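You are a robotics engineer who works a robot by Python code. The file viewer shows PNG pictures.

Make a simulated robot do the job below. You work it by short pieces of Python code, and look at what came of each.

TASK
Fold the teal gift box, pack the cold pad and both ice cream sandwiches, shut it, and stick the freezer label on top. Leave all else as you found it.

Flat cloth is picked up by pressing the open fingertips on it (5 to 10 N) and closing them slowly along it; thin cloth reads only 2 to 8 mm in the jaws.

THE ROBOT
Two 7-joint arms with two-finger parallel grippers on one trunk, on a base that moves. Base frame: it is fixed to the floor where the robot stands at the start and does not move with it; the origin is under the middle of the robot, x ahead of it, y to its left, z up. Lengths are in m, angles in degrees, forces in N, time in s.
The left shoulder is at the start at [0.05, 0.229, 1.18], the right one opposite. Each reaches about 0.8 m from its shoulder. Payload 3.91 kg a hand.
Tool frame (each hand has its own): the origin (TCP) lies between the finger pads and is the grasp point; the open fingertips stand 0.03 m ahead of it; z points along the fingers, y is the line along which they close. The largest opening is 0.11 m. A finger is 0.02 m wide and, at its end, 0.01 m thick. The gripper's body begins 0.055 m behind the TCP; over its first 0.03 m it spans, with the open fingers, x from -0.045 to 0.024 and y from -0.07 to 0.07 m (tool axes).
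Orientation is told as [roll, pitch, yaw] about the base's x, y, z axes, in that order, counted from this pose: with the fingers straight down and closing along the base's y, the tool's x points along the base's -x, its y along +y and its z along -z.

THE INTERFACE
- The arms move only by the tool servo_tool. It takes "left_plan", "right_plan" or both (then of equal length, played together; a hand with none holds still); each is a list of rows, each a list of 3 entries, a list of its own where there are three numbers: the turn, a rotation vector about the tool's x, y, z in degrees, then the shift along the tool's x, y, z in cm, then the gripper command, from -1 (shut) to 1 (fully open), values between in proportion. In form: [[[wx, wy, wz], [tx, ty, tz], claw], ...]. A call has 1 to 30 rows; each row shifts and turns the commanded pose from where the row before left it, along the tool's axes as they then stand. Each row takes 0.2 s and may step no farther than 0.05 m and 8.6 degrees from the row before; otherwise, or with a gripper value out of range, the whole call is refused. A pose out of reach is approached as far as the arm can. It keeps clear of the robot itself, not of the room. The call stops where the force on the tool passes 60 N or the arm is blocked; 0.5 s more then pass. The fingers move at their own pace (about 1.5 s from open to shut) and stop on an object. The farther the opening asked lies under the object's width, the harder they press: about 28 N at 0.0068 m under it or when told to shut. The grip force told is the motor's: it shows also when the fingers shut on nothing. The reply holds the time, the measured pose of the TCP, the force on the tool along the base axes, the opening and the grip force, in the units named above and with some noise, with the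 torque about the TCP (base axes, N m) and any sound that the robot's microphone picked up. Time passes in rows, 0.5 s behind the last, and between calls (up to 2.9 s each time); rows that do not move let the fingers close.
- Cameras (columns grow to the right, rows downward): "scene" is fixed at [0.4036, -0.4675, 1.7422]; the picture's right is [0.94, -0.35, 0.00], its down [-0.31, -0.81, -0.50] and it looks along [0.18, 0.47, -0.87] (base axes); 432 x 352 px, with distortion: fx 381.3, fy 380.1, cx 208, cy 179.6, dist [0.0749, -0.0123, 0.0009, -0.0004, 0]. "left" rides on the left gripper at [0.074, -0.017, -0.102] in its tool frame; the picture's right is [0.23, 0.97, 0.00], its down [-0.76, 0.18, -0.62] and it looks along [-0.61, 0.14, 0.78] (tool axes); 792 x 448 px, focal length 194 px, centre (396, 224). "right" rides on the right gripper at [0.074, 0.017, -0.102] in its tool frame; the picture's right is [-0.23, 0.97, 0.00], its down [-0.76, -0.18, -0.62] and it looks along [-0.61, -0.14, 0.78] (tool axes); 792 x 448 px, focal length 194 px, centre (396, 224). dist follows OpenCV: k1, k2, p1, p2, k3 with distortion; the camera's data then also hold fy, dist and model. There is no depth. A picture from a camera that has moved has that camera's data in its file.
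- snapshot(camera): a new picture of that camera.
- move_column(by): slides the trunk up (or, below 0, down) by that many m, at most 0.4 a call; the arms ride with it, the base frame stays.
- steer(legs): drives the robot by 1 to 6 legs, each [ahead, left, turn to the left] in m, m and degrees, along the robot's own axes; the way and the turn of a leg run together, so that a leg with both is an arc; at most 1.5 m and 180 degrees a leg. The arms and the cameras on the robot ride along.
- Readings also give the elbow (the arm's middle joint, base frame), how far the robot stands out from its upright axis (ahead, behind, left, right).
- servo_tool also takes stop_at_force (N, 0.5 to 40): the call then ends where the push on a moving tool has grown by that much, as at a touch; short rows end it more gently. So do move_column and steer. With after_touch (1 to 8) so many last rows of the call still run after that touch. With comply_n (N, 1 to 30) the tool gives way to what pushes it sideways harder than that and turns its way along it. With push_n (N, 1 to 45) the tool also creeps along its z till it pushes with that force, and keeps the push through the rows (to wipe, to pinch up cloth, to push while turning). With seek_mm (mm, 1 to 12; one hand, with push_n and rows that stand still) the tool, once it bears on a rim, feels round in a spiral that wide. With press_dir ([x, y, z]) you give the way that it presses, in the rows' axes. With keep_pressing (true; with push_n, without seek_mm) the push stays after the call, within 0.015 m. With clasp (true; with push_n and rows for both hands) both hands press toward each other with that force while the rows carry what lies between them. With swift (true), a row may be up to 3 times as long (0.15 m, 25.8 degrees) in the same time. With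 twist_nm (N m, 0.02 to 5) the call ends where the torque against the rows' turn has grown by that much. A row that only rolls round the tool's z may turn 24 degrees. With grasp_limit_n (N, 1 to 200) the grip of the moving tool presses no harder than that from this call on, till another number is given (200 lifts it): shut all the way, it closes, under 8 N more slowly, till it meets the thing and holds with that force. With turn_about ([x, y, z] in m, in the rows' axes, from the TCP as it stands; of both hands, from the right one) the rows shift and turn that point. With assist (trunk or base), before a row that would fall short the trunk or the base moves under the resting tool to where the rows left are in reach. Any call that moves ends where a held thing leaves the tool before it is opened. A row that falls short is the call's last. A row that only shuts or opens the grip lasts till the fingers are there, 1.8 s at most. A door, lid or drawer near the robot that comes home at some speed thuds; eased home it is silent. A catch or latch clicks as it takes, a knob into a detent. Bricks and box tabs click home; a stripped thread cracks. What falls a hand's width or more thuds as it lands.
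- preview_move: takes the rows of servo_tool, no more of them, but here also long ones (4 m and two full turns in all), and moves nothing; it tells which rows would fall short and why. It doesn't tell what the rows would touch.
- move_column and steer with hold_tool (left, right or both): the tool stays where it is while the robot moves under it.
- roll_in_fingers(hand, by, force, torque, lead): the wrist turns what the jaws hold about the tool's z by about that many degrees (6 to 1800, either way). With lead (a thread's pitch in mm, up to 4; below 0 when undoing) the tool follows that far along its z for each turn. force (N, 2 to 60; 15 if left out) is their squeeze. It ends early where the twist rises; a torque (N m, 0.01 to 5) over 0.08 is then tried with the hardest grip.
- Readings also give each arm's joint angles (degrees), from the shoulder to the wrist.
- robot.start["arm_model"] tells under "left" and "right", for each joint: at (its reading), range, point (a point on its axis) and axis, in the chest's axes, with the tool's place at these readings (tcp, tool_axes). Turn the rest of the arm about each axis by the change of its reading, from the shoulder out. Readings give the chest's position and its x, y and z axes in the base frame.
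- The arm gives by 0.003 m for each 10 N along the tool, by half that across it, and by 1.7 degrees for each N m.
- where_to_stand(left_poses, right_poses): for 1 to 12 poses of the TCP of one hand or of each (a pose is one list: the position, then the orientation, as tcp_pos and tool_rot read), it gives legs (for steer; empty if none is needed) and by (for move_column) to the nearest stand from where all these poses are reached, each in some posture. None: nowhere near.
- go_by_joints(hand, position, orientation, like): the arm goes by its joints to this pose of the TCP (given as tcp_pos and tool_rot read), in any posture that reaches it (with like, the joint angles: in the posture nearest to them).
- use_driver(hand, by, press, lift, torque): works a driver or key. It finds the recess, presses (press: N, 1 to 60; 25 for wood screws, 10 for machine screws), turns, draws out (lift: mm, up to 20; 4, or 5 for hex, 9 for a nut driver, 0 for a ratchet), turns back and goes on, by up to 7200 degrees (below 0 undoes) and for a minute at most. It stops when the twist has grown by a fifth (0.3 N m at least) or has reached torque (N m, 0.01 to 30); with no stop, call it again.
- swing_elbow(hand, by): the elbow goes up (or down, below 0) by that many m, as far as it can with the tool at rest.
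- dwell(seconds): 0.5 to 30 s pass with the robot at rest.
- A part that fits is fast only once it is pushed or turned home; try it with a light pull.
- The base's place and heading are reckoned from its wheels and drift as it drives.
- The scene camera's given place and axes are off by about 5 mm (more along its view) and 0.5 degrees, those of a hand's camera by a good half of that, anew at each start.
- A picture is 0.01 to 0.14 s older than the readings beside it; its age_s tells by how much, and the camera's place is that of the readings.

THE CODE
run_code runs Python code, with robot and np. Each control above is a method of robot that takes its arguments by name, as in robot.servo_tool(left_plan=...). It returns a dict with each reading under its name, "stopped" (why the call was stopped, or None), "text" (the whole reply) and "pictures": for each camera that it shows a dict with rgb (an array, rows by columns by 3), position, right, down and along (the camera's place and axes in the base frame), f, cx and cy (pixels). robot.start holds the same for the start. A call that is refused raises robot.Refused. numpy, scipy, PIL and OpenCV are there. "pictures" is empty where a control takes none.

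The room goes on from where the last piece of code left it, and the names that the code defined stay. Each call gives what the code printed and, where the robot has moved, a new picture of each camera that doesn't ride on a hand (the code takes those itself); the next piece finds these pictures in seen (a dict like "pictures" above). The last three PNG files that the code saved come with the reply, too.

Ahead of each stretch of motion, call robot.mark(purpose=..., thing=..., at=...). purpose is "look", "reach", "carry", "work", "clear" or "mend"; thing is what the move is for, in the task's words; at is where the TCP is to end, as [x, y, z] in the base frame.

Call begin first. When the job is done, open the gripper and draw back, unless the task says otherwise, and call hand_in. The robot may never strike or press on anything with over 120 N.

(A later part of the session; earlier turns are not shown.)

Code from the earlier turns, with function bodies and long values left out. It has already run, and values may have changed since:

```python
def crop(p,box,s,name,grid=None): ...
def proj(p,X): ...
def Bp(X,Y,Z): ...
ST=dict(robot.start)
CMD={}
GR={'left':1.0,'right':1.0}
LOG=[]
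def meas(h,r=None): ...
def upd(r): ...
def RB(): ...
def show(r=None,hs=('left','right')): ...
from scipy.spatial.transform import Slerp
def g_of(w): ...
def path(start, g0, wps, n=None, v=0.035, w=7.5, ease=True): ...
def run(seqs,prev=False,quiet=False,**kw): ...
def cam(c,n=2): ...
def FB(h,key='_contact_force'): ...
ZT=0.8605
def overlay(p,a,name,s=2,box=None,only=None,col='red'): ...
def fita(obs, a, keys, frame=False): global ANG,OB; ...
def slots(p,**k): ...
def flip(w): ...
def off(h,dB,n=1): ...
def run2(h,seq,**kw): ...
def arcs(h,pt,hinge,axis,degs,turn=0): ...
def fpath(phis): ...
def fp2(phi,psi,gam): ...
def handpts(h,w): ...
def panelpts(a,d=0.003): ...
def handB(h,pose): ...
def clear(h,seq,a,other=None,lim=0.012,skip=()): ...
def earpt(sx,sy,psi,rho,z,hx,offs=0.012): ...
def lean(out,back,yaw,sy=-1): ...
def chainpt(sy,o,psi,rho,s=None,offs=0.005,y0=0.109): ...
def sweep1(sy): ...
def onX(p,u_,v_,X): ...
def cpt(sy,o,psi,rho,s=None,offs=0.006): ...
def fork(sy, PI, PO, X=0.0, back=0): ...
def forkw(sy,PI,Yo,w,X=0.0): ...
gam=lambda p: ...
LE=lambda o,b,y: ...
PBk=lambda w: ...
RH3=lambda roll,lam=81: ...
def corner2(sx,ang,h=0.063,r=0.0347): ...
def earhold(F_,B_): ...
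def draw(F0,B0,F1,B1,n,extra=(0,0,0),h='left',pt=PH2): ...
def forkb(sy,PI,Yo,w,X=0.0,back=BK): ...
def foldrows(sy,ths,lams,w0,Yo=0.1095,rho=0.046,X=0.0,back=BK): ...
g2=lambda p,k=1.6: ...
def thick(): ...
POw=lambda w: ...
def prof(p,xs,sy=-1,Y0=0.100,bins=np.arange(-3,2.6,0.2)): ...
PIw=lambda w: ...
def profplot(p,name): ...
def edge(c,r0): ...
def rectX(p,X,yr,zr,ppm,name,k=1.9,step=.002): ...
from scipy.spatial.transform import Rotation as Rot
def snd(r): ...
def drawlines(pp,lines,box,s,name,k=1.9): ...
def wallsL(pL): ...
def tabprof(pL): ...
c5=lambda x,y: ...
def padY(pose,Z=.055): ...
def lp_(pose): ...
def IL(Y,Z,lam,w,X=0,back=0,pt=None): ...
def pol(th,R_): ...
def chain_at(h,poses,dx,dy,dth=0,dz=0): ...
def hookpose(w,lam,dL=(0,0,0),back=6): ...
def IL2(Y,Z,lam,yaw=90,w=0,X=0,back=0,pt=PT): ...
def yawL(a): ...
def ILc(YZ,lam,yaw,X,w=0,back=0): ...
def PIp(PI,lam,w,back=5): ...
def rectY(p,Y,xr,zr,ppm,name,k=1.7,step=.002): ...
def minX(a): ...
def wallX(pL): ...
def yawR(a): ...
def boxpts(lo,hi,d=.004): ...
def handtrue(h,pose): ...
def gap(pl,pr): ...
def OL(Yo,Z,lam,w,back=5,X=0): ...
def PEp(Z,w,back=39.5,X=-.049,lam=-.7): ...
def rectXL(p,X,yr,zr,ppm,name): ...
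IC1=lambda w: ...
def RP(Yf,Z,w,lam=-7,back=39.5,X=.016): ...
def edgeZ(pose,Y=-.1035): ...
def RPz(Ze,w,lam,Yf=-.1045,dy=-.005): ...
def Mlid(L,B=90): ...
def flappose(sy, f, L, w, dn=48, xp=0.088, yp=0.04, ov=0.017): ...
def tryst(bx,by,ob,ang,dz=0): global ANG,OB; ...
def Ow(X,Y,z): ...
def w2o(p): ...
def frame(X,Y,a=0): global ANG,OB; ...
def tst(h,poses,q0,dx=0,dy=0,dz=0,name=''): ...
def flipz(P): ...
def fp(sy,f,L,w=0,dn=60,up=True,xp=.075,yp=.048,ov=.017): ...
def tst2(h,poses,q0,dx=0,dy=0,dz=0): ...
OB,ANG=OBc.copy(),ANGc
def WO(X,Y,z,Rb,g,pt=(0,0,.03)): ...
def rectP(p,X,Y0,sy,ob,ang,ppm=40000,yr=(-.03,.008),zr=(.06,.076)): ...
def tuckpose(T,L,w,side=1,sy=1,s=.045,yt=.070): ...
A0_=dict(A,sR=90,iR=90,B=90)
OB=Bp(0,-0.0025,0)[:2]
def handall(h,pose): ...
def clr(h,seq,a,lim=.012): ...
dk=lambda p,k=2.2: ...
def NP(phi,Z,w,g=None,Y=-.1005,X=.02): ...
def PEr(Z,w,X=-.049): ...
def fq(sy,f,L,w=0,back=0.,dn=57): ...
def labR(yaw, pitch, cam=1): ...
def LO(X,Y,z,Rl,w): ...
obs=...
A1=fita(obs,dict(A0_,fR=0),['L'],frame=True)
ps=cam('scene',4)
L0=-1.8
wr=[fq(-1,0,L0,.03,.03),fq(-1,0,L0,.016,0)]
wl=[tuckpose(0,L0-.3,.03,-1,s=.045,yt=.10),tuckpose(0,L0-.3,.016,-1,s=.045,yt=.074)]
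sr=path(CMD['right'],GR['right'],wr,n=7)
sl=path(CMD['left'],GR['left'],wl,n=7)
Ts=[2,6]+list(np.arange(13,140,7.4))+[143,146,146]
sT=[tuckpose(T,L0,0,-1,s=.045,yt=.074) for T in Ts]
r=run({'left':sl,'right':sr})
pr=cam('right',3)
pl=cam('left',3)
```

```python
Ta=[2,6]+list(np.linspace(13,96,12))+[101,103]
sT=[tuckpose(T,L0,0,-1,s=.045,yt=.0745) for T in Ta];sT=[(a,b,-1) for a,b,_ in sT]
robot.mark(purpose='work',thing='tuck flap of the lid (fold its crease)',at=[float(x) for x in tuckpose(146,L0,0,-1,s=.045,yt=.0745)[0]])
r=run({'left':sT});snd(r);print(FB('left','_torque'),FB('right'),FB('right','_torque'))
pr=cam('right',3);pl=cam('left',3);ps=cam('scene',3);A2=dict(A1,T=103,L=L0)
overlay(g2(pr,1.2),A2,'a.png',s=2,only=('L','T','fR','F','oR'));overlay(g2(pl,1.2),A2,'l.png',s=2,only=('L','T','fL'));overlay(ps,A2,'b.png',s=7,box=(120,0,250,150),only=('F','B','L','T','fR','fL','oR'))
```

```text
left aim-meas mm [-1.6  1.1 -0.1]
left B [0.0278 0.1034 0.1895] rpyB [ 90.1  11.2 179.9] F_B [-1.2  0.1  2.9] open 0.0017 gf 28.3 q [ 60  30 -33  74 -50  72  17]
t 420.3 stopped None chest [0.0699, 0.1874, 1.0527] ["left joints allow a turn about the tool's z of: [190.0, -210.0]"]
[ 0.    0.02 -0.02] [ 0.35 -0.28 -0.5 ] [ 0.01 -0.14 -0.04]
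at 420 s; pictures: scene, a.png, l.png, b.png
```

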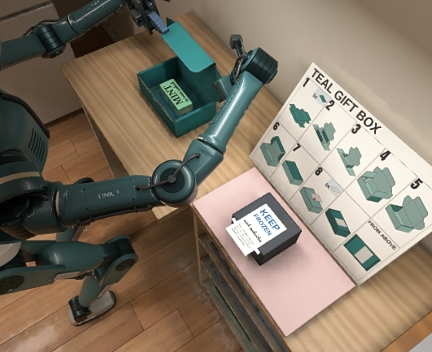

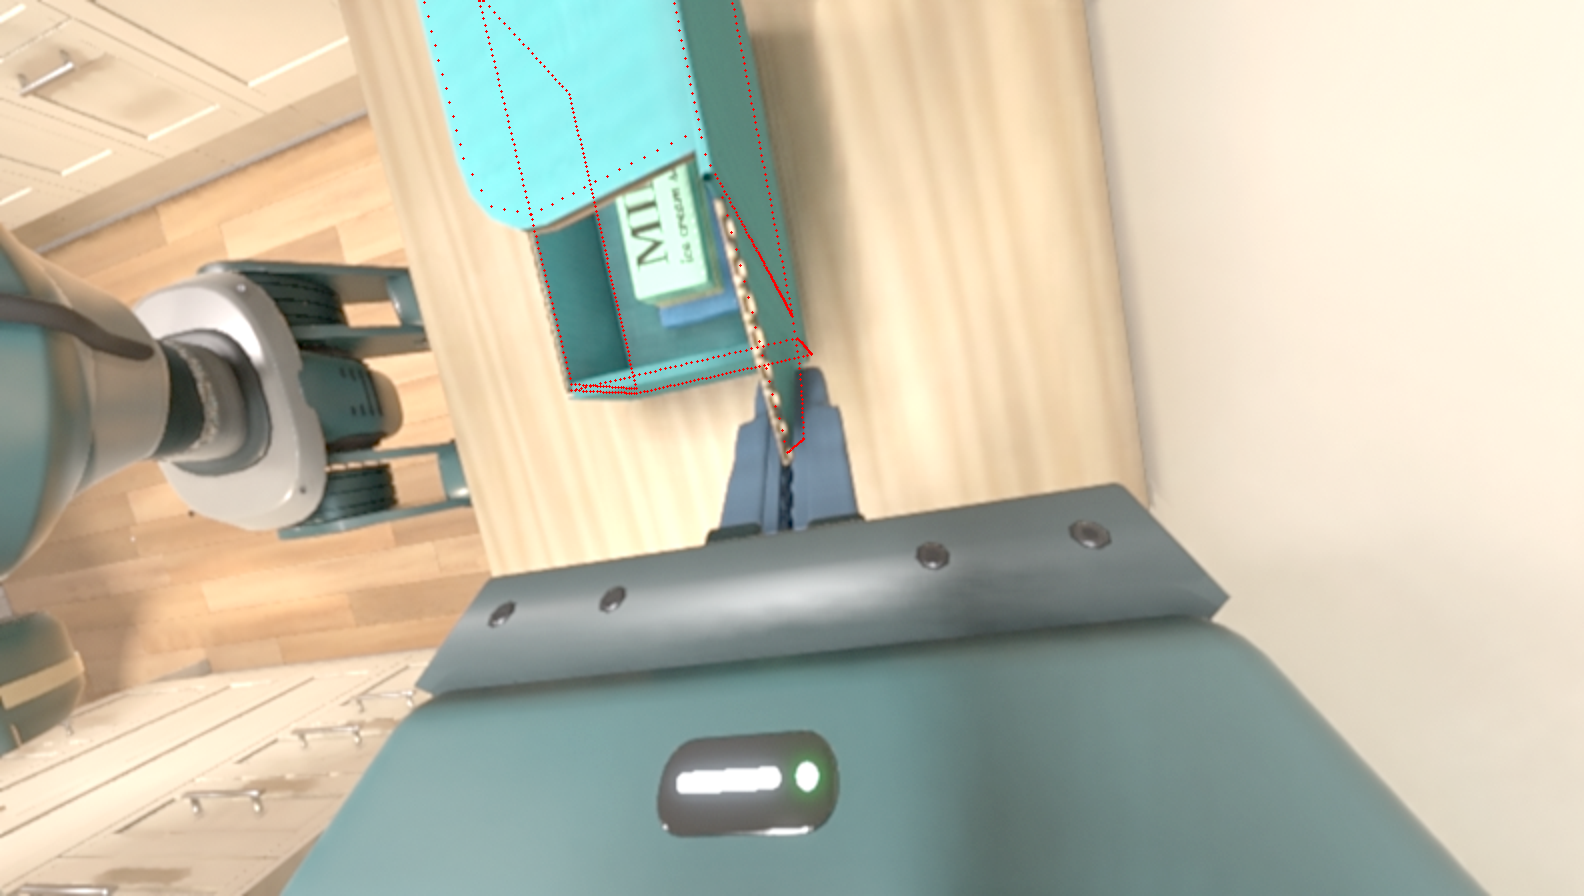

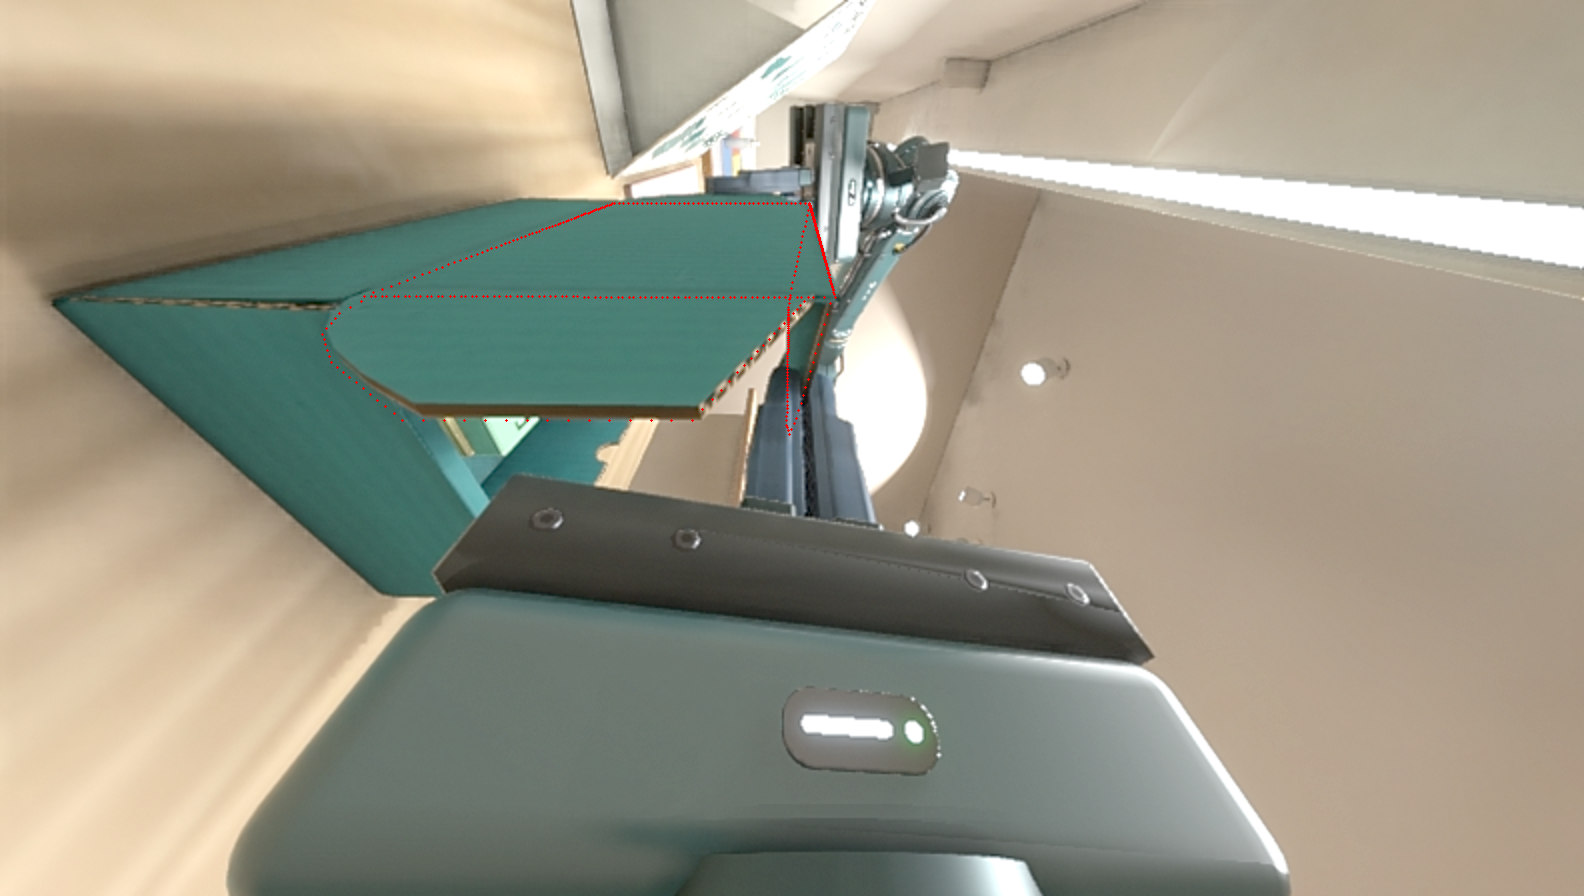

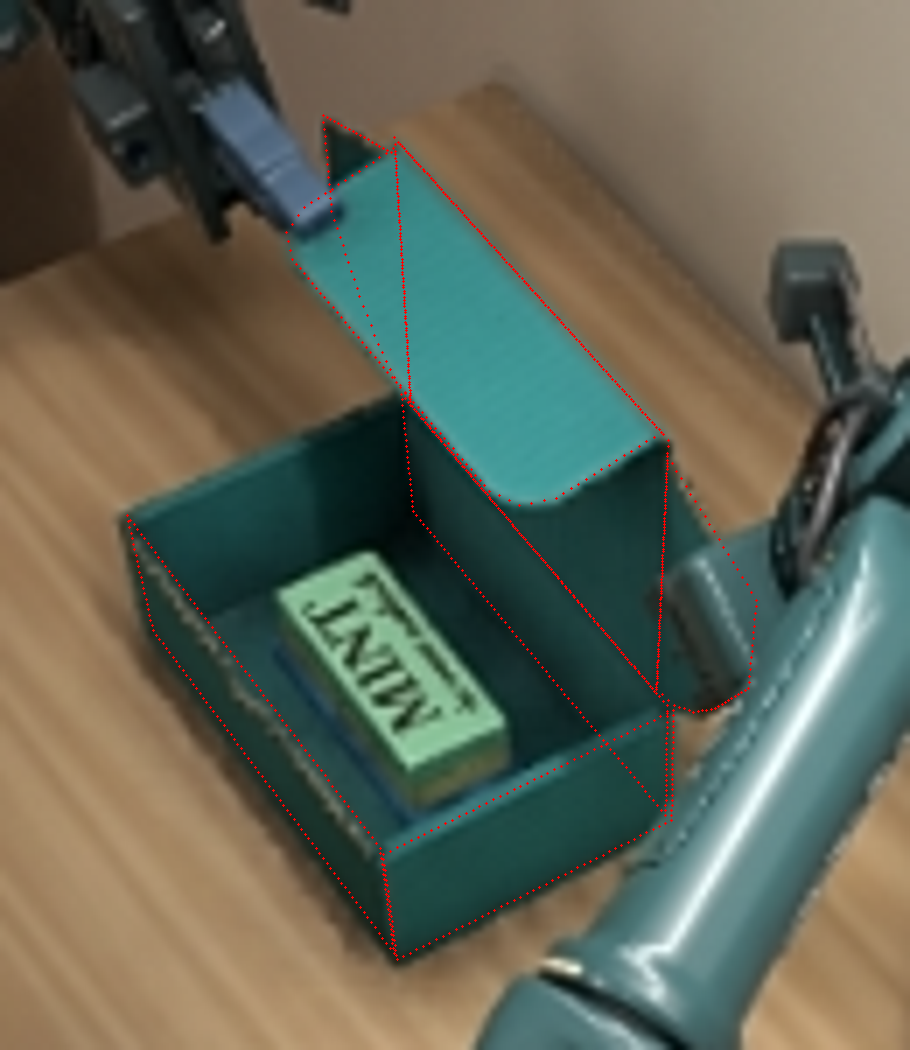

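```python
Tb=[106,112,119,126,133,139,144,147]+[147]*9
sT=[tuckpose(T,L0,0,-1,s=.045,yt=.0755) for T in Tb];sT=[(a,b,-1) for a,b,_ in sT]
r=run({'left':sT});snd(r);print(FB('left','_torque'),FB('left','_mean force'),FB('right'),FB('right','_torque'))
pr=cam('right',3);pl=cam('left',3);A2=dict(A1,T=147,L=L0)
overlay(g2(pr,1.2),A2,'a.png',s=3,box=(200,0,520,280),only=('L','T','fR','F','oR'));overlay(g2(pl,1.2),A2,'l.png',s=2,only=('L','T','fL'))
```

```text
left aim-meas mm [-0.5 -7.5 -1.1]
left B [0.0452 0.113  0.1623] rpyB [ 89.9  55.2 179.8] F_B [-1.3 -2.1  3.4] open 0.0017 gf 28.2 q [ 58  25 -28  67 -56  78 -30]
t 423.3 stopped stopped in row 12 (left hand): the arm was blocked (forearm on something outside); the commanded pose is now the measured one chest [0.0682, 0.19, 1.0529] ["left joints allow a turn about the tool's z of: [140.0, -250.0]", 'the left forearm leant on something, up to 61 N', 'hardest press of base, trunk or arm so far: 61 N', 'stops so far: 1', 'stopped in row 12 (left hand): the arm was blocked (forearm on something outside); the commanded pose is now the measured one']
  >> ['the left forearm leant on something, up to 61 N', 'hardest press of base, trunk or arm so far: 61 N', 'stops so far: 1', 'stopped in row 12 (left hand): the arm was blocked (forearm on something outside); the commanded pose is now the measured one']
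[ 0.25  0.03 -0.23] [ 0.24 -7.55  4.94] [ 1.12  4.77 -0.5 ] [ 0.26 -0.02 -0.06]
at 423 s; hardest press of base, trunk or arm so far: 61 N; pictures: scene, a.png, l.png
```

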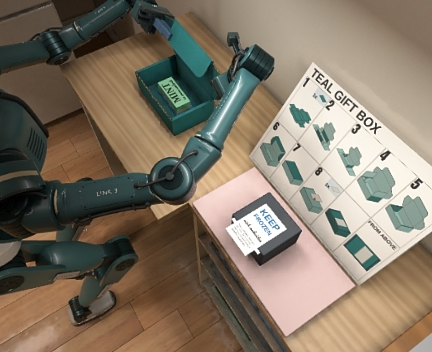

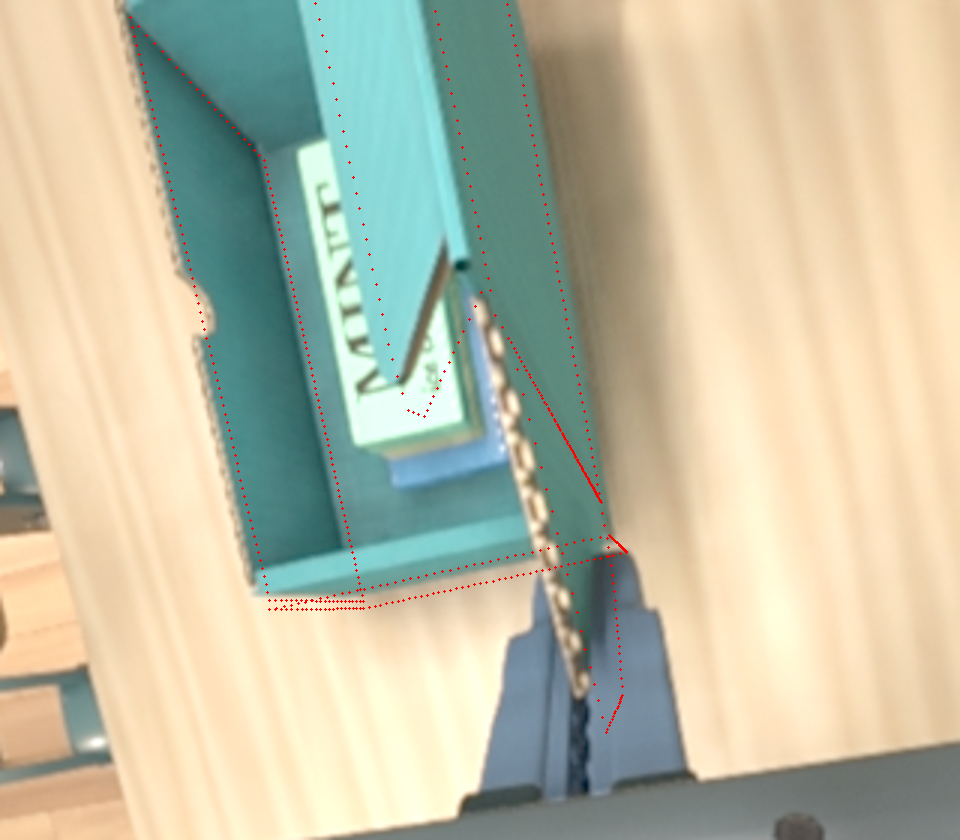

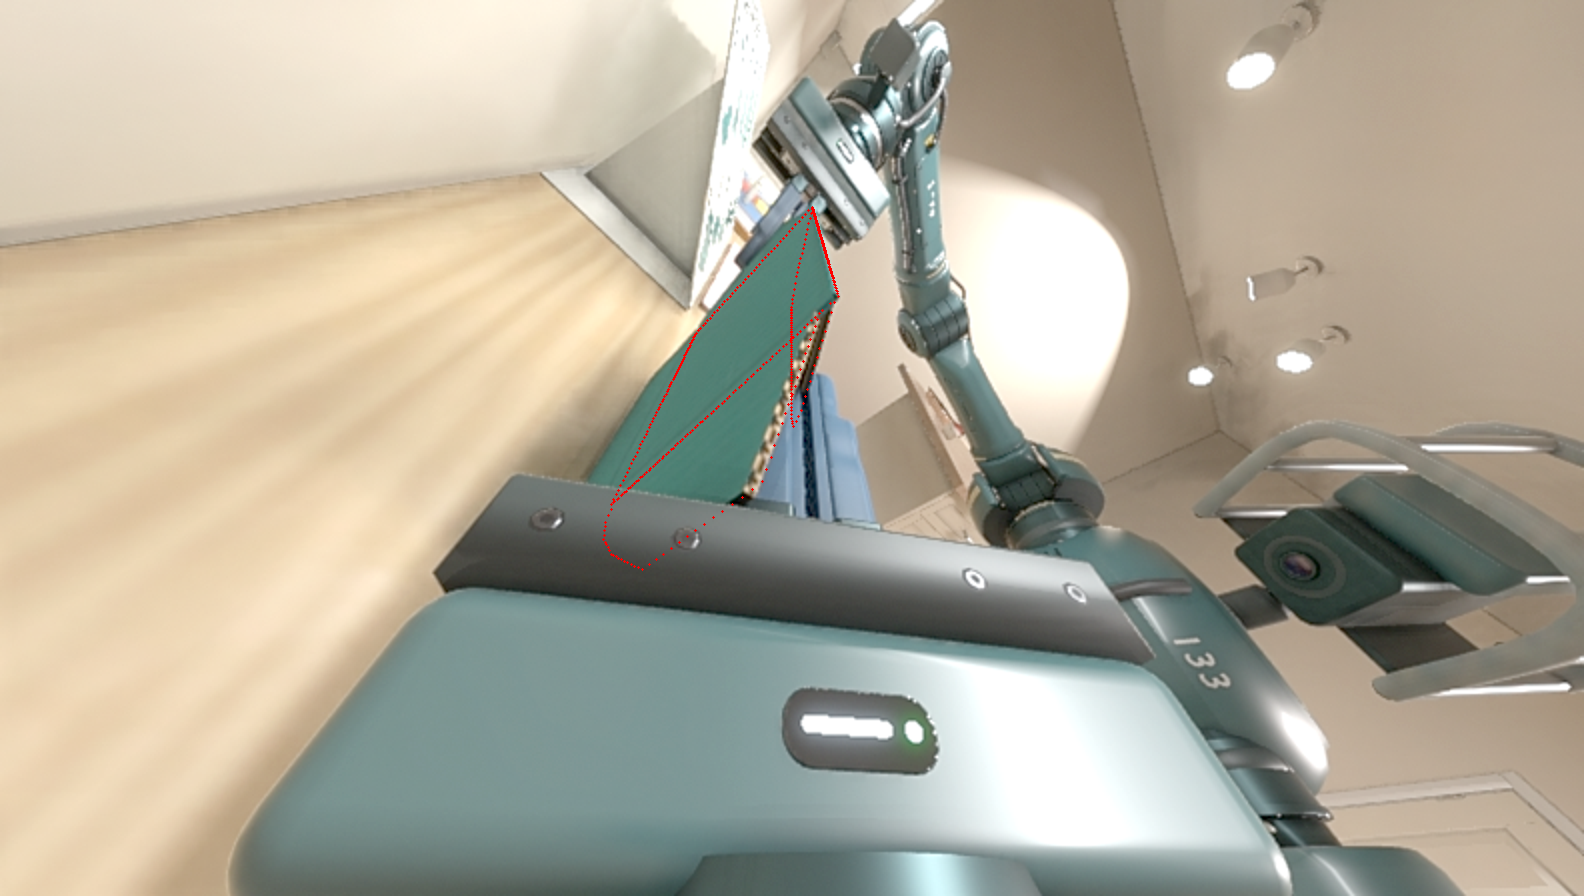

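```python
print(ST['text'])
for l in LOG[-5:]: print(l['clock'],w2o(l['left_elbow']).round(3),w2o(l['right_elbow']).round(3))
ps=cam('scene',3);crop(g2(ps,1.2),(0,0,200,140),7,'b.png',20)
for n,P in(('elbow',ST['left_elbow']),('corner',Ow(-.165,.3226,ZT))): print(n,proj(ps,np.array(P)))
```

```text
clock: 423.3
left_tcp_pos: [0.6073, 0.4166, 1.0228]
left_tool_rot: [89.9, 55.2, -168.2]
left_contact_force: [-0.8, -2.3, 3.4]
left_mean force: [1.81, -7.33, 4.94]
left_torque: [0.24, 0.08, -0.23]
left_opening: 0.0017
left_gripper_force: 28.2
left_joint angles: [57.7, 24.8, -27.5, 67.0, -55.8, 77.7, -30.4]
left_elbow: [0.2904, 0.5938, 0.9165]
right_tcp_pos: [0.6823, 0.1701, 1.0116]
right_tool_rot: [-2.0, 32.8, -79.0]
right_contact_force: [0.1, 4.9, -0.5]
right_mean force: [-1.0, 6.56, 0.14]
right_torque: [0.26, 0.04, -0.06]
right_opening: 0.0025
right_gripper_force: 28.4
right_joint angles: [95.1, 28.2, -74.3, 53.7, -66.9, 92.7, -58.8]
right_elbow: [0.472, -0.0905, 1.0839]
left joints allow a turn about the tool's z of: [140.0, -250.0]
the left forearm leant on something, up to 61 N
trunk travel left (down, up): [-0.273, 0.23]
robot x, y, heading: [0.0675, 0.1871, 12.2]
stands out: [0.655, 0.295, 0.421, 0.422]
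chest position: [0.0682, 0.19, 1.0529]
chest axes: [[0.9767, 0.2145, 0.002], [-0.2145, 0.9767, -0.0042], [-0.0029, 0.0037, 1.0]]
hardest press of base, trunk or arm so far: 61 N
stops so far: 1
stopped in row 12 (left hand): the arm was blocked (forearm on something outside); the commanded pose is now the measured one
412.0 [-0.157  0.382  1.075] [-0.144 -0.401  1.176]
414.4 [-0.141  0.386  1.006] [-0.132 -0.376  1.108]
416.8 [-0.126  0.357  1.008] [-0.125 -0.366  1.086]
420.3 [-0.157  0.37   0.925] [-0.122 -0.363  1.083]
423.3 [-0.152  0.346  0.916] [-0.12  -0.361  1.084]
elbow [[54.001 47.43 ]]
corner [[59.4705 67.6209]]
at 423 s; hardest press of base, trunk or arm so far: 61 N; pictures: b.png
```

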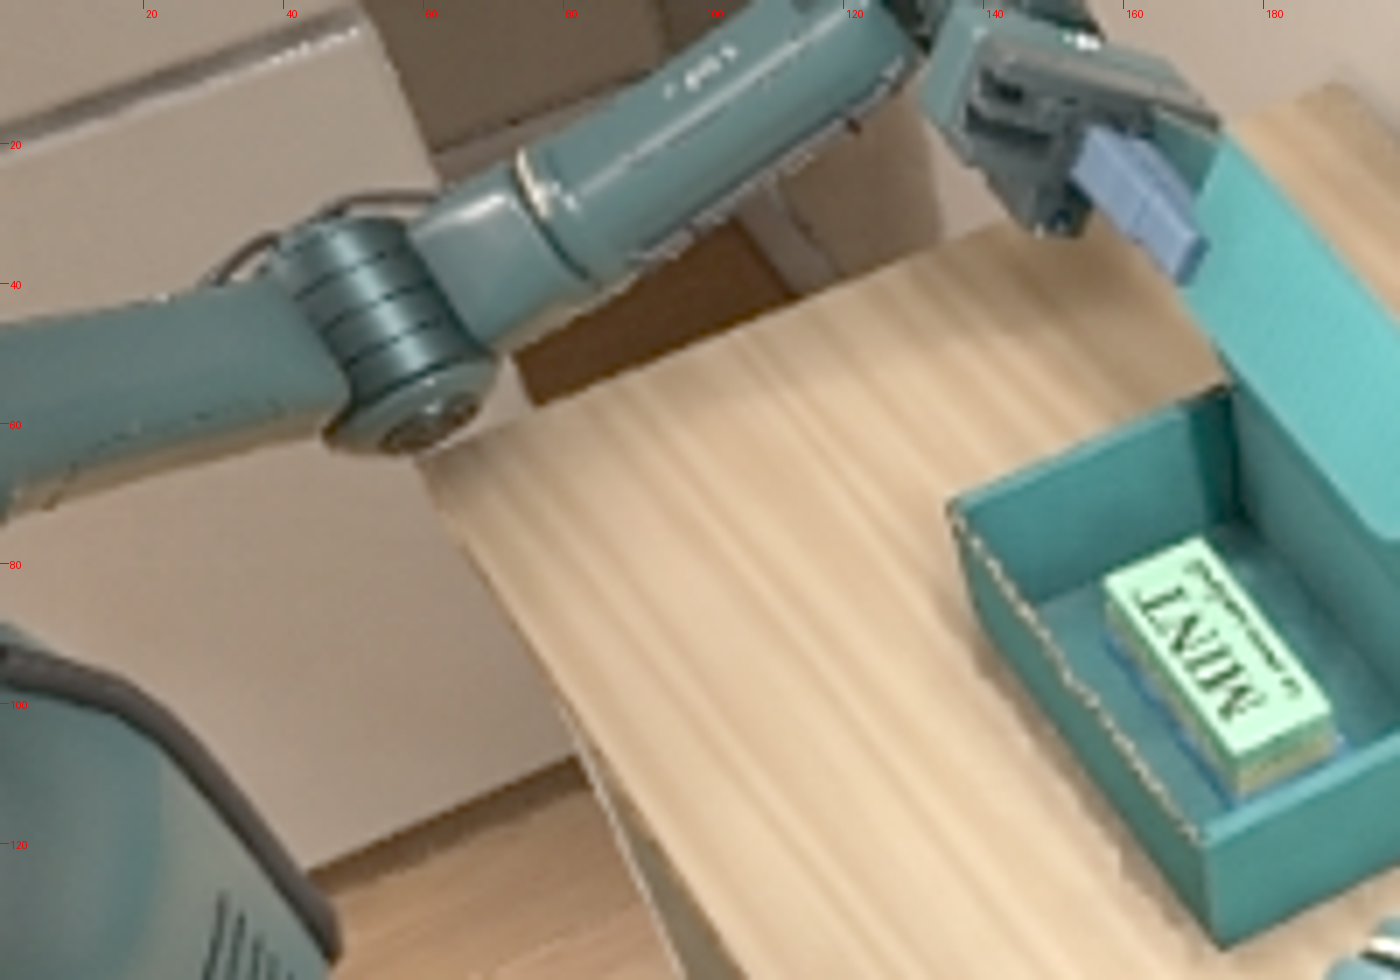

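```python
robot.mark(purpose='mend',thing='left elbow (lift it off the desk corner)',at=[float(x) for x in meas('left')[0]])
r=upd(robot.swing_elbow(hand='left',by=0.12));show(r)
print(w2o(ST['left_elbow']).round(3),w2o(ST['right_elbow']).round(3))
CMD['left']=meas('left')
pr=cam('right',3);pl=cam('left',3)
overlay(g2(pr,1.2),A2,'a.png',s=3,box=(200,0,520,280),only=('L','T','fR','F','oR'));overlay(g2(pl,1.2),A2,'l.png',s=1.5,only=('L','T','fL'))
```

```text
left B [0.0463 0.1073 0.1616] rpyB [  90.5   54.8 -179.6] F_B [-0.4 -5.   2.1] open 0.0017 gf 28.0 q [ 84  40 -86  67  -3  63 -57]
right B [ 0.0689 -0.1489  0.1512] rpyB [ -1.4  33.  -90.9] F_B [1.8 2.8 4.4] open 0.0025 gf 27.8 q [ 95  29 -74  54 -67  92 -59]
t 425.1 stopped None chest [0.0711, 0.1867, 1.0551] ['the left forearm leant on something, up to 34 N', 'hardest press of base, trunk or arm so far: 61 N', 'stops so far: 1']
[-0.152  0.41   1.03 ] [-0.119 -0.365  1.085]
at 425 s; hardest press of base, trunk or arm so far: 61 N; pictures: scene, a.png, l.png
```

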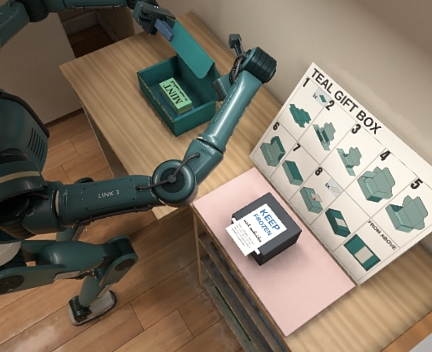

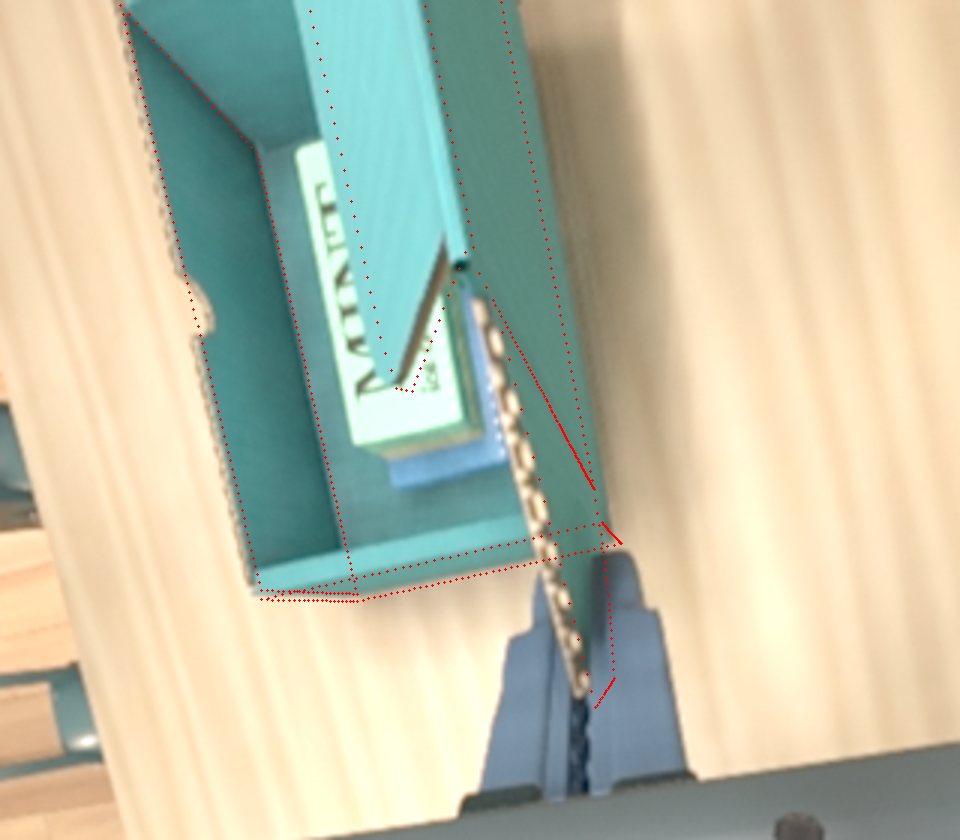

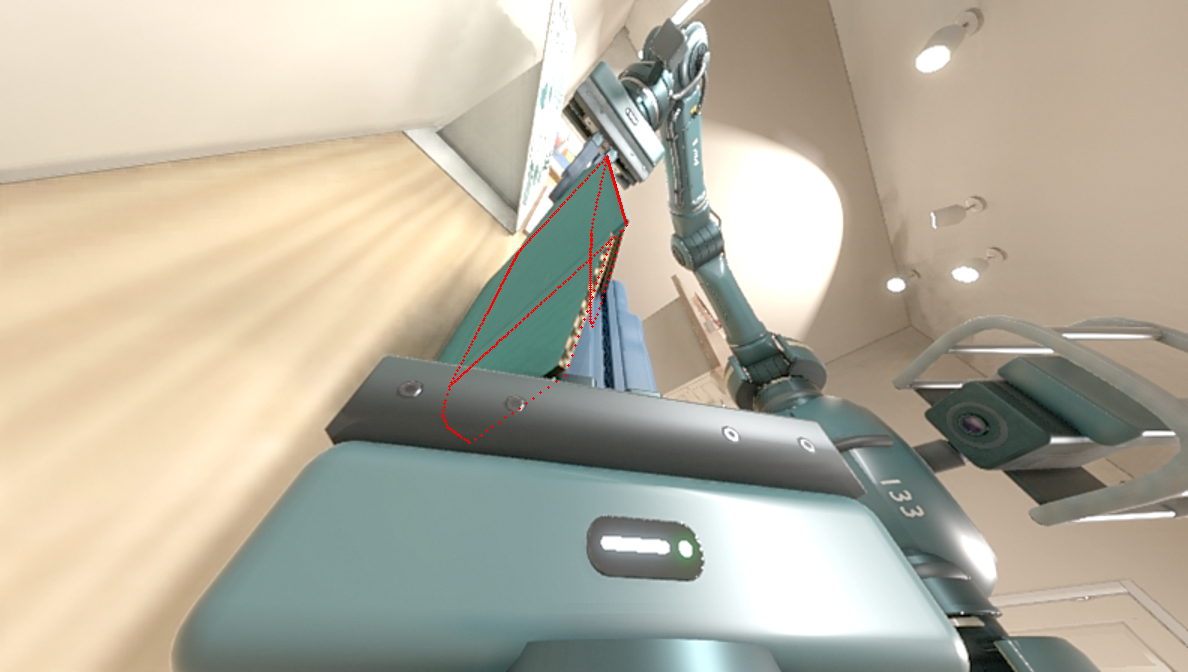

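```python
OB=Bp(0,0.003,0)[:2]
def tp(T,w,yt): return tuckpose(T,L0,w,-1,s=.045,yt=yt)
a=tp(140,0,.0745);sq=[(a[0],a[1],-1),tp(133,.004,.0745),tp(127,.010,.076),tp(124,.012,.086),tp(124,.012,.104)]
Pf=fq(1,0,L0,.032,.062)
mid=Slerp([0,1],Rot.from_matrix([sq[-1][1],Pf[1]]))
m1=mid(.3).as_matrix();m2=mid(.7).as_matrix()
w2=[(Bp(.031,.15,.185)-m1@[0,0,.03],m1,g_of(.02)),(Bp(.05,.182,.19)-m2@[0,0,.03],m2,g_of(.03)),Pf]
sq+=path(sq[-1][:2],sq[-1][2],w2,v=.02)
clr('left',sq[3:],dict(A2,T=90),.01);tst('left',sq[::3],ST['left_joint angles'])
run({'left':sq},prev=True);
```

```text
0 [0.032 0.086 0.174] ['f+1-T 6']
1 [0.032 0.104 0.174] []
2 [0.032 0.11  0.176] []
3 [0.031 0.121 0.179] []
4 [0.03  0.136 0.182] []
5 [0.031 0.147 0.184] []
6 [0.033 0.157 0.187] []
7 [0.036 0.167 0.189] []
8 [0.041 0.175 0.19 ] []
9 [0.046 0.18  0.191] []
10 [0.051 0.182 0.189] []
11 [0.057 0.181 0.187] []
12 [0.063 0.178 0.184] []
13 [0.067 0.174 0.181] []
14 [0.07  0.171 0.179] []
    left [ 80  41 -77  69 -11  63 -45] err 0.000 marg 52(j6) elb [-0.16  0.41  1.01] wr [0.12 0.29 1.03]
    left [ 78  43 -74  72 -13  63 -26] err 0.000 marg 51(j6) elb [-0.17  0.42  1.01] wr [0.11 0.3  1.03]
    left [ 80  43 -71  67 -20  73 -27] err 0.000 marg 42(j6) elb [-0.17  0.42  1.02] wr [0.12 0.34 1.06]
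    left [ 91  40 -77  55 -28  89 -37] err 0.000 marg 26(j6) elb [-0.15  0.41  1.06] wr [0.14 0.36 1.12]
    left [101  33 -86  42 -36  99 -52] err 0.000 marg 16(j6) elb [-0.14  0.38  1.11] wr [0.15 0.35 1.18]
    left [107  28 -92  41 -46  98 -64] err 0.000 marg 16(j6) elb [-0.13  0.35  1.14] wr [0.15 0.31 1.22]
every row is in reach
at 425 s; hardest press of base, trunk or arm so far: 61 N; pictures: scene
```

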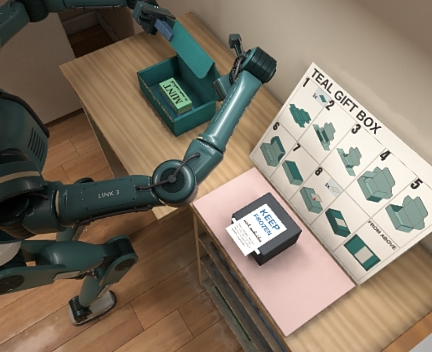

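```python
robot.mark(purpose='reach',thing='left side flap of the lid (after letting go of the tuck flap)',at=[float(x) for x in sq[-1][0]])
r=run({'left':sq});snd(r);print('elbows',w2o(ST['left_elbow']).round(3),w2o(ST['right_elbow']).round(3),FB('right'))
pr=cam('right',3);pl=cam('left',3);ps=cam('scene',4);A2=dict(A1,T=85,L=L0)
overlay(g2(pr,1.1),A2,'a.png',s=3,box=(160,0,520,280),only=('L','T','fR','F','oR'));overlay(g2(pl,1.1),A2,'l.png',s=3,box=(300,0,660,280),only=('L','T','fL','F','oL'));overlay(ps,A2,'b.png',s=7,box=(120,0,250,150),only=('F','B','L','T','fR','fL','oR'))
```

```text
left aim-meas mm [-0.2 -2.6 -1.2]
left B [0.0708 0.19   0.2057] rpyB [ 1.7 32.1 90.9] F_B [ 0.2 -0.2  0. ] open 0.0317 gf 0.0 q [ 112   26 -102   42  -44   94  -70]
t 429.4 stopped None chest [0.0703, 0.1872, 1.0528] ["left joints allow a turn about the tool's z of: [100.0, -250.0]", 'hardest press of base, trunk or arm so far: 61 N', 'stops so far: 1']
  >> ['hardest press of base, trunk or arm so far: 61 N', 'stops so far: 1']
elbows [-0.135  0.346  1.155] [-0.121 -0.365  1.085] [ 0.39 -0.08  3.  ]
at 429 s; hardest press of base, trunk or arm so far: 61 N; pictures: scene, a.png, l.png, b.png
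```

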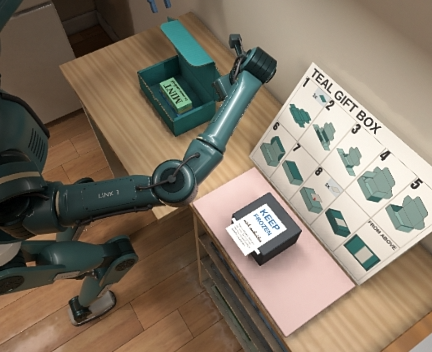

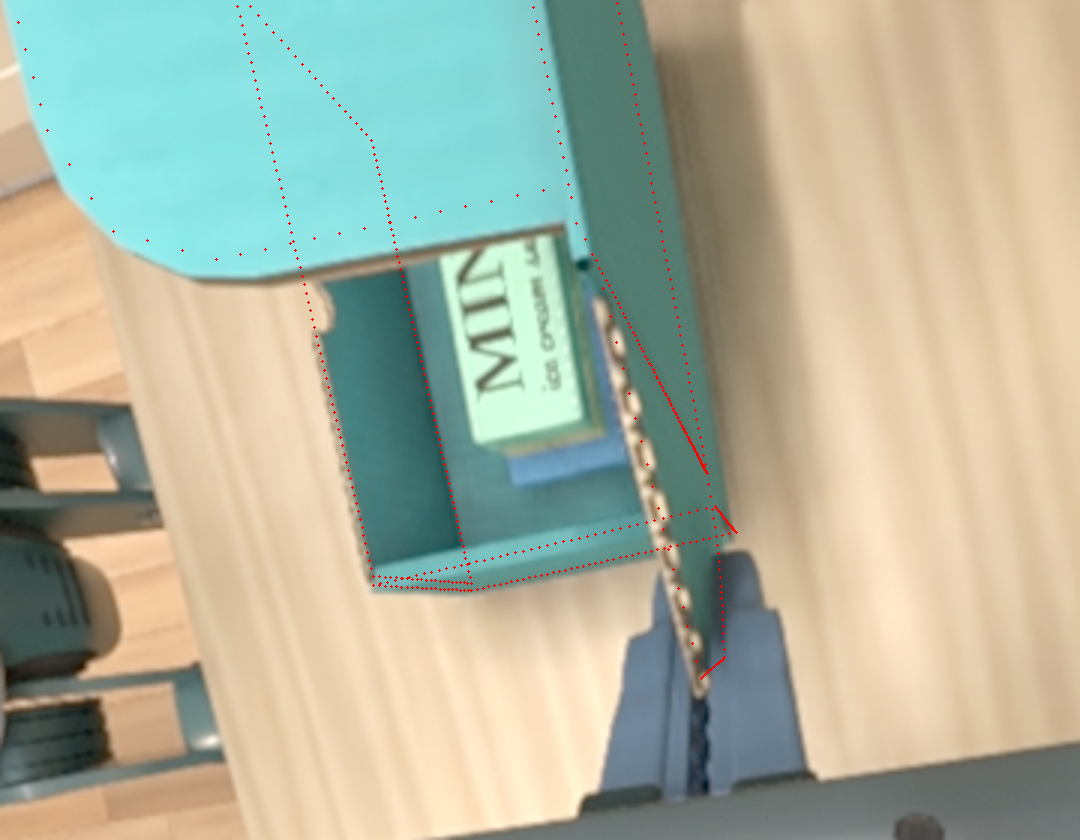

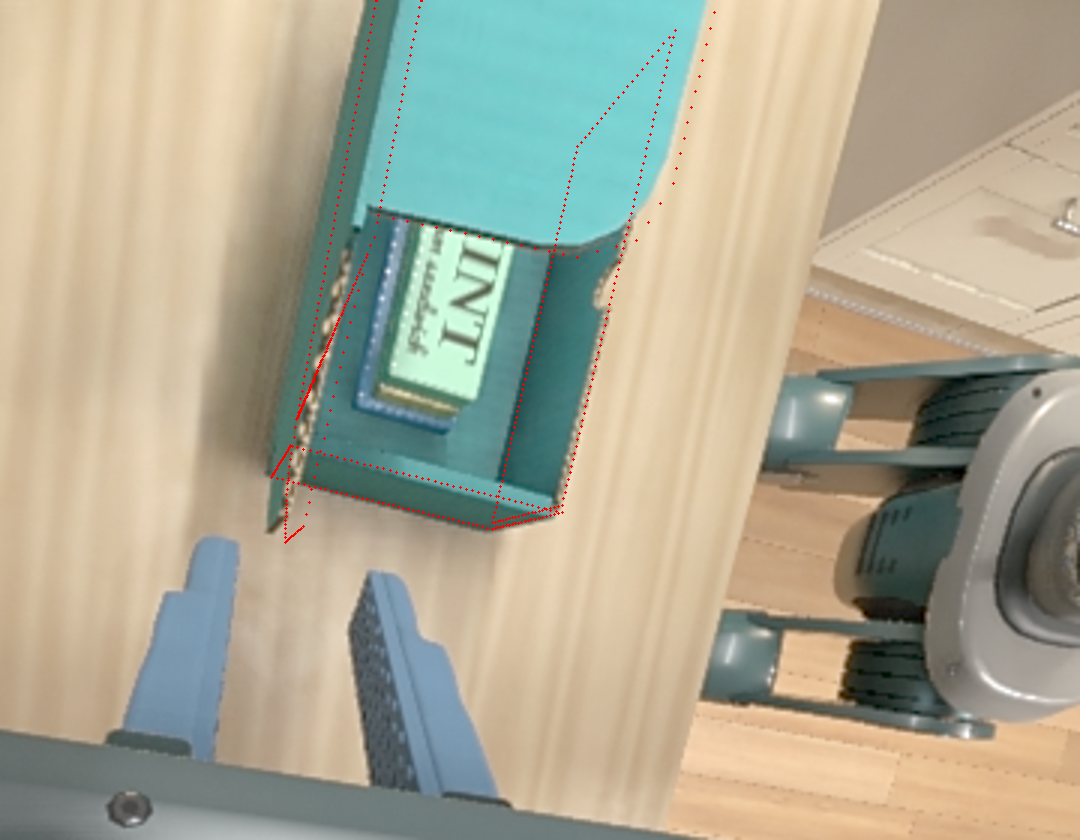

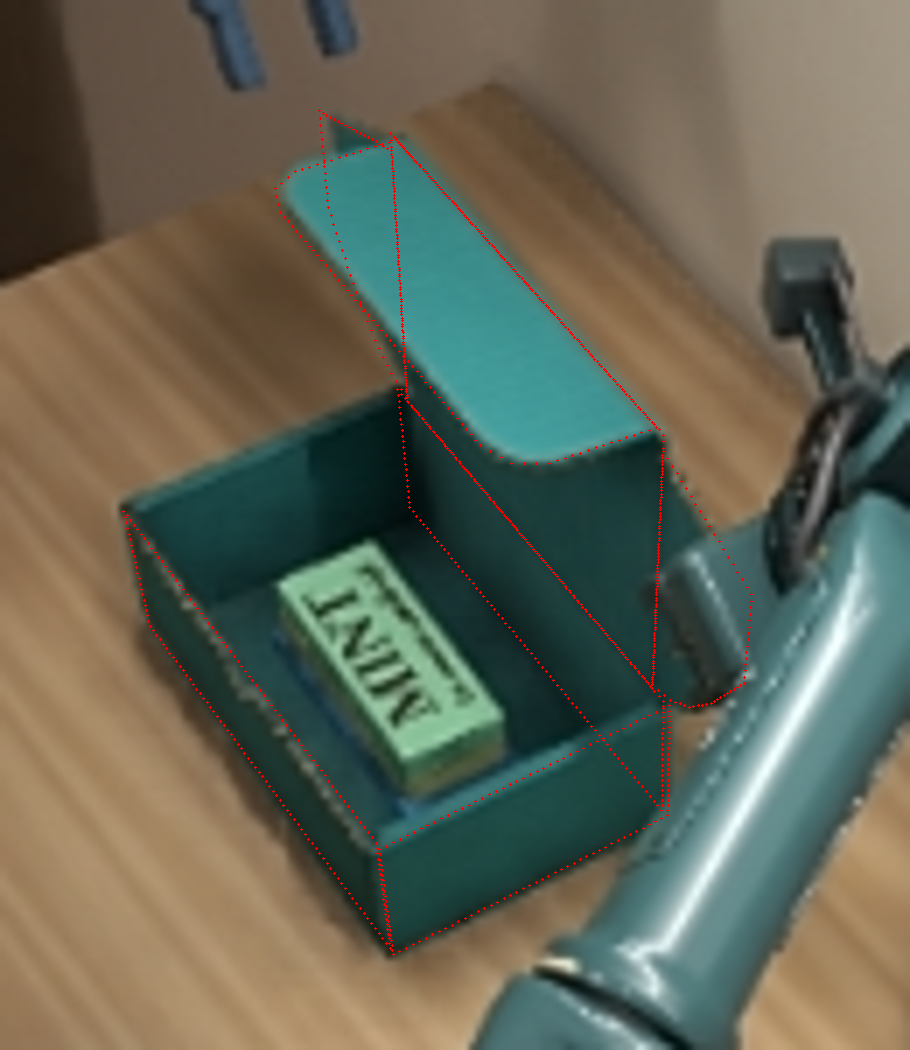

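```python
Rr=lambda u,v:(160+u/3,v/3);Ll=lambda u,v:(300+u/3,v/3)
obs=[(pr,'fR',5,*Rr(702,692)),(pr,'fR',6,*Rr(597,297)),(pr,'F',1,*Rr(373,578)),(pr,'oR',0,*Rr(470,590)),(pr,'T',0,*Rr(565,228)),
     (pl,'fL',5,*Ll(288,503)),(pl,'fL',4,*Ll(272,531)),(pl,'fL',6,*Ll(350,245)),(pl,'T',7,*Ll(370,209)),(pl,'oL',0,*Ll(492,528)),(pl,'F',2,*Ll(558,508))]
A2=fita(obs,dict(A2,fL=0),['L','fL','fR'],frame=True);print(A2,OB,ANG)
L0=A2['L']
print('right meas-model',(1000*RB().T@(meas('right')[0]-fq(-1,0,L0)[0])).round(1),np.degrees(Rot.from_matrix(meas('right')[1]@fq(-1,0,L0)[1].T).as_rotvec()).round(1))
fs=[2,6]+list(np.linspace(13,86,11))+[91,94]
Ls=[2,6,11,17,23,29,34,38,41,42]
st=[(f,L0*(1-f/94)) for f in fs]+[(94,L) for L in Ls]
SLf=[fq(1,f,L) for f,L in st];SRf=[fq(-1,f,L) for f,L in st]
for i in (8,12,14,18,21,24):
    f,L=st[i];a=dict(A2,fL=f,fR=f,L=L,T=87);print(f,L,'gap',gap(SLf[i],SRf[i]),end=' ');clr('left',[(SLf[i][0],SLf[i][1],g_of(.003))],a,.012)
tst('left',SLf[::4],ST['left_joint angles'])
run({'left':[fq(1,0,L0)]+SLf,'right':[fq(-1,0,L0)]+SRf},prev=True);
```

```text
res px [ 0.4  1.9 -1.8 -2.2 -1.2  0.2 -0.5  0.9  0.1 -3.2 -0.5  2.   0.1 -0.6  2.5 -2.4  0.1 -4.8 -1.2 -0.3 -0.1 -1.7] frame [ 0.7175 -1.8929 -1.2445]
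{'F': 90, 'B': 90, 'L': -2.0, 'fR': -2.3, 'eBR': 88, 'eFR': 88, 'oR': 90, 'sR': 90, 'iR': 90, 'eBL': 90, 'eFL': 90, 'oL': 90, 'sL': 90, 'iL': 90, 'T': 85, 'fL': -1.4} [0.5867 0.2978] 10.774358536150157
right meas-model [ 2.8  4.7 -1.4] [ 0.2 -0.5  1.2]
56.8 -0.7914893617021277 gap 0.1756 0 [0.033 0.119 0.128] ['f+1-fL 2', 'f-1-fL 2']
86.0 -0.17021276595744683 gap 0.0946 0 [0.026 0.099 0.128] ['f+1-fL 2', 'f-1-fL 2']
94 -0.0 gap 0.0639 0 [0.026 0.094 0.127] ['body-T 10', 'f+1-T 7', 'f+1-fL 2', 'f-1-fL 2']
94 17 gap 0.0639 0 [0.01  0.094 0.113] ['body-T 10', 'f+1-T 7', 'f+1-fL 2', 'f-1-fL 2']
94 34 gap 0.0639 0 [-0.     0.094  0.095] ['body-T 10', 'f+1-T 7', 'f+1-fL 2', 'f-1-fL 2']
94 42 gap 0.0639 0 [-0.003  0.094  0.085] ['body-T 10', 'f+1-T 7', 'f+1-fL 2', 'f+1-sL 12', 'f+1-iL 12', 'f-1-fL 2', 'f-1-oL 7', 'f-1-sL 6', 'f-1-iL 6']
    left [103  27 -91  51 -54  88 -63] err 0.000 marg 27(j6) elb [-0.13  0.35  1.12] wr [0.15 0.25 1.17]
    left [102  39 -86  78 -69  73 -24] err 0.000 marg 41(j6) elb [-0.16  0.41  1.11] wr [0.08 0.23 1.17]
    left [104  41 -87  96 -90  70  23] err 0.000 marg 44(j6) elb [-0.16  0.41  1.11] wr [0.01 0.18 1.17]
    left [ 111   32  -95  100 -101   78   64] err 0.000 marg 37(j6) elb [-0.15  0.37  1.15] wr [-0.02  0.1   1.17]
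    left [ 113   30  -99  105 -108   79   80] err 0.000 marg 35(j6) elb [-0.15  0.36  1.16] wr [-0.04  0.08  1.15]
    left [ 108   32 -106  124 -144   83  104] err 0.000 marg 19(j4) elb [-0.14  0.38  1.13] wr [-0.11  0.08  1.06]
    left [ 108   28 -119  128 -163   89  119] err 0.001 marg 1(j5) elb [-0.13  0.36  1.13] wr [-0.14  0.08  1.  ]
every row is in reach
at 429 s; hardest press of base, trunk or arm so far: 61 N; pictures: scene
```

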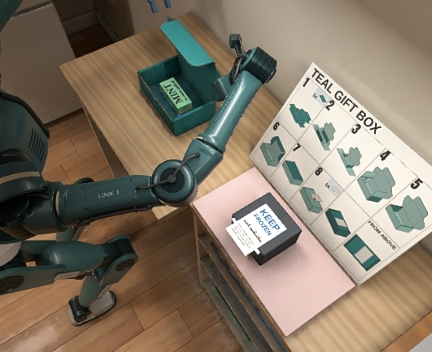

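```python
wl=[fq(1,-1,L0,.03,.03),fq(1,-1,L0,.016,0.001)]
sl=path(CMD['left'],GR['left'],wl,n=7);sl.append((sl[-1][0],sl[-1][1],-1))
robot.mark(purpose='reach',thing='left side flap of the lid',at=[float(x) for x in sl[-1][0]])
r=run({'left':sl});snd(r);print('elbows',w2o(ST['left_elbow']).round(3),w2o(ST['right_elbow']).round(3),FB('right'),FB('left','_torque'))
pr=cam('right',4);pl=cam('left',4)
overlay(g2(pr,1.1),A2,'a.png',s=5,box=(260,40,460,260),only=('L','fR','oR','F'));overlay(g2(pl,1.1),A2,'l.png',s=5,box=(332,40,532,260),only=('L','fL','oL','F'))
```

```text
left aim-meas mm [-0.7 -2.3 -1.7]
left B [0.071  0.1564 0.1551] rpyB [ 1.8 32.6 89.8] F_B [0.4 1.7 0.2] open 0.002 gf 27.9 q [ 108   25 -105   47  -42   87  -71]
t 431.7 stopped None chest [0.071, 0.1878, 1.053] ["left joints allow a turn about the tool's z of: [100.0, -250.0]", 'hardest press of base, trunk or arm so far: 61 N', 'stops so far: 1']
  >> ['hardest press of base, trunk or arm so far: 61 N', 'stops so far: 1']
elbows [-0.126  0.338  1.136] [-0.119 -0.367  1.082] [ 0.69 -0.13  2.4 ] [ 0.03 -0.05  0.08]
at 432 s; hardest press of base, trunk or arm so far: 61 N; pictures: scene, a.png, l.png
```

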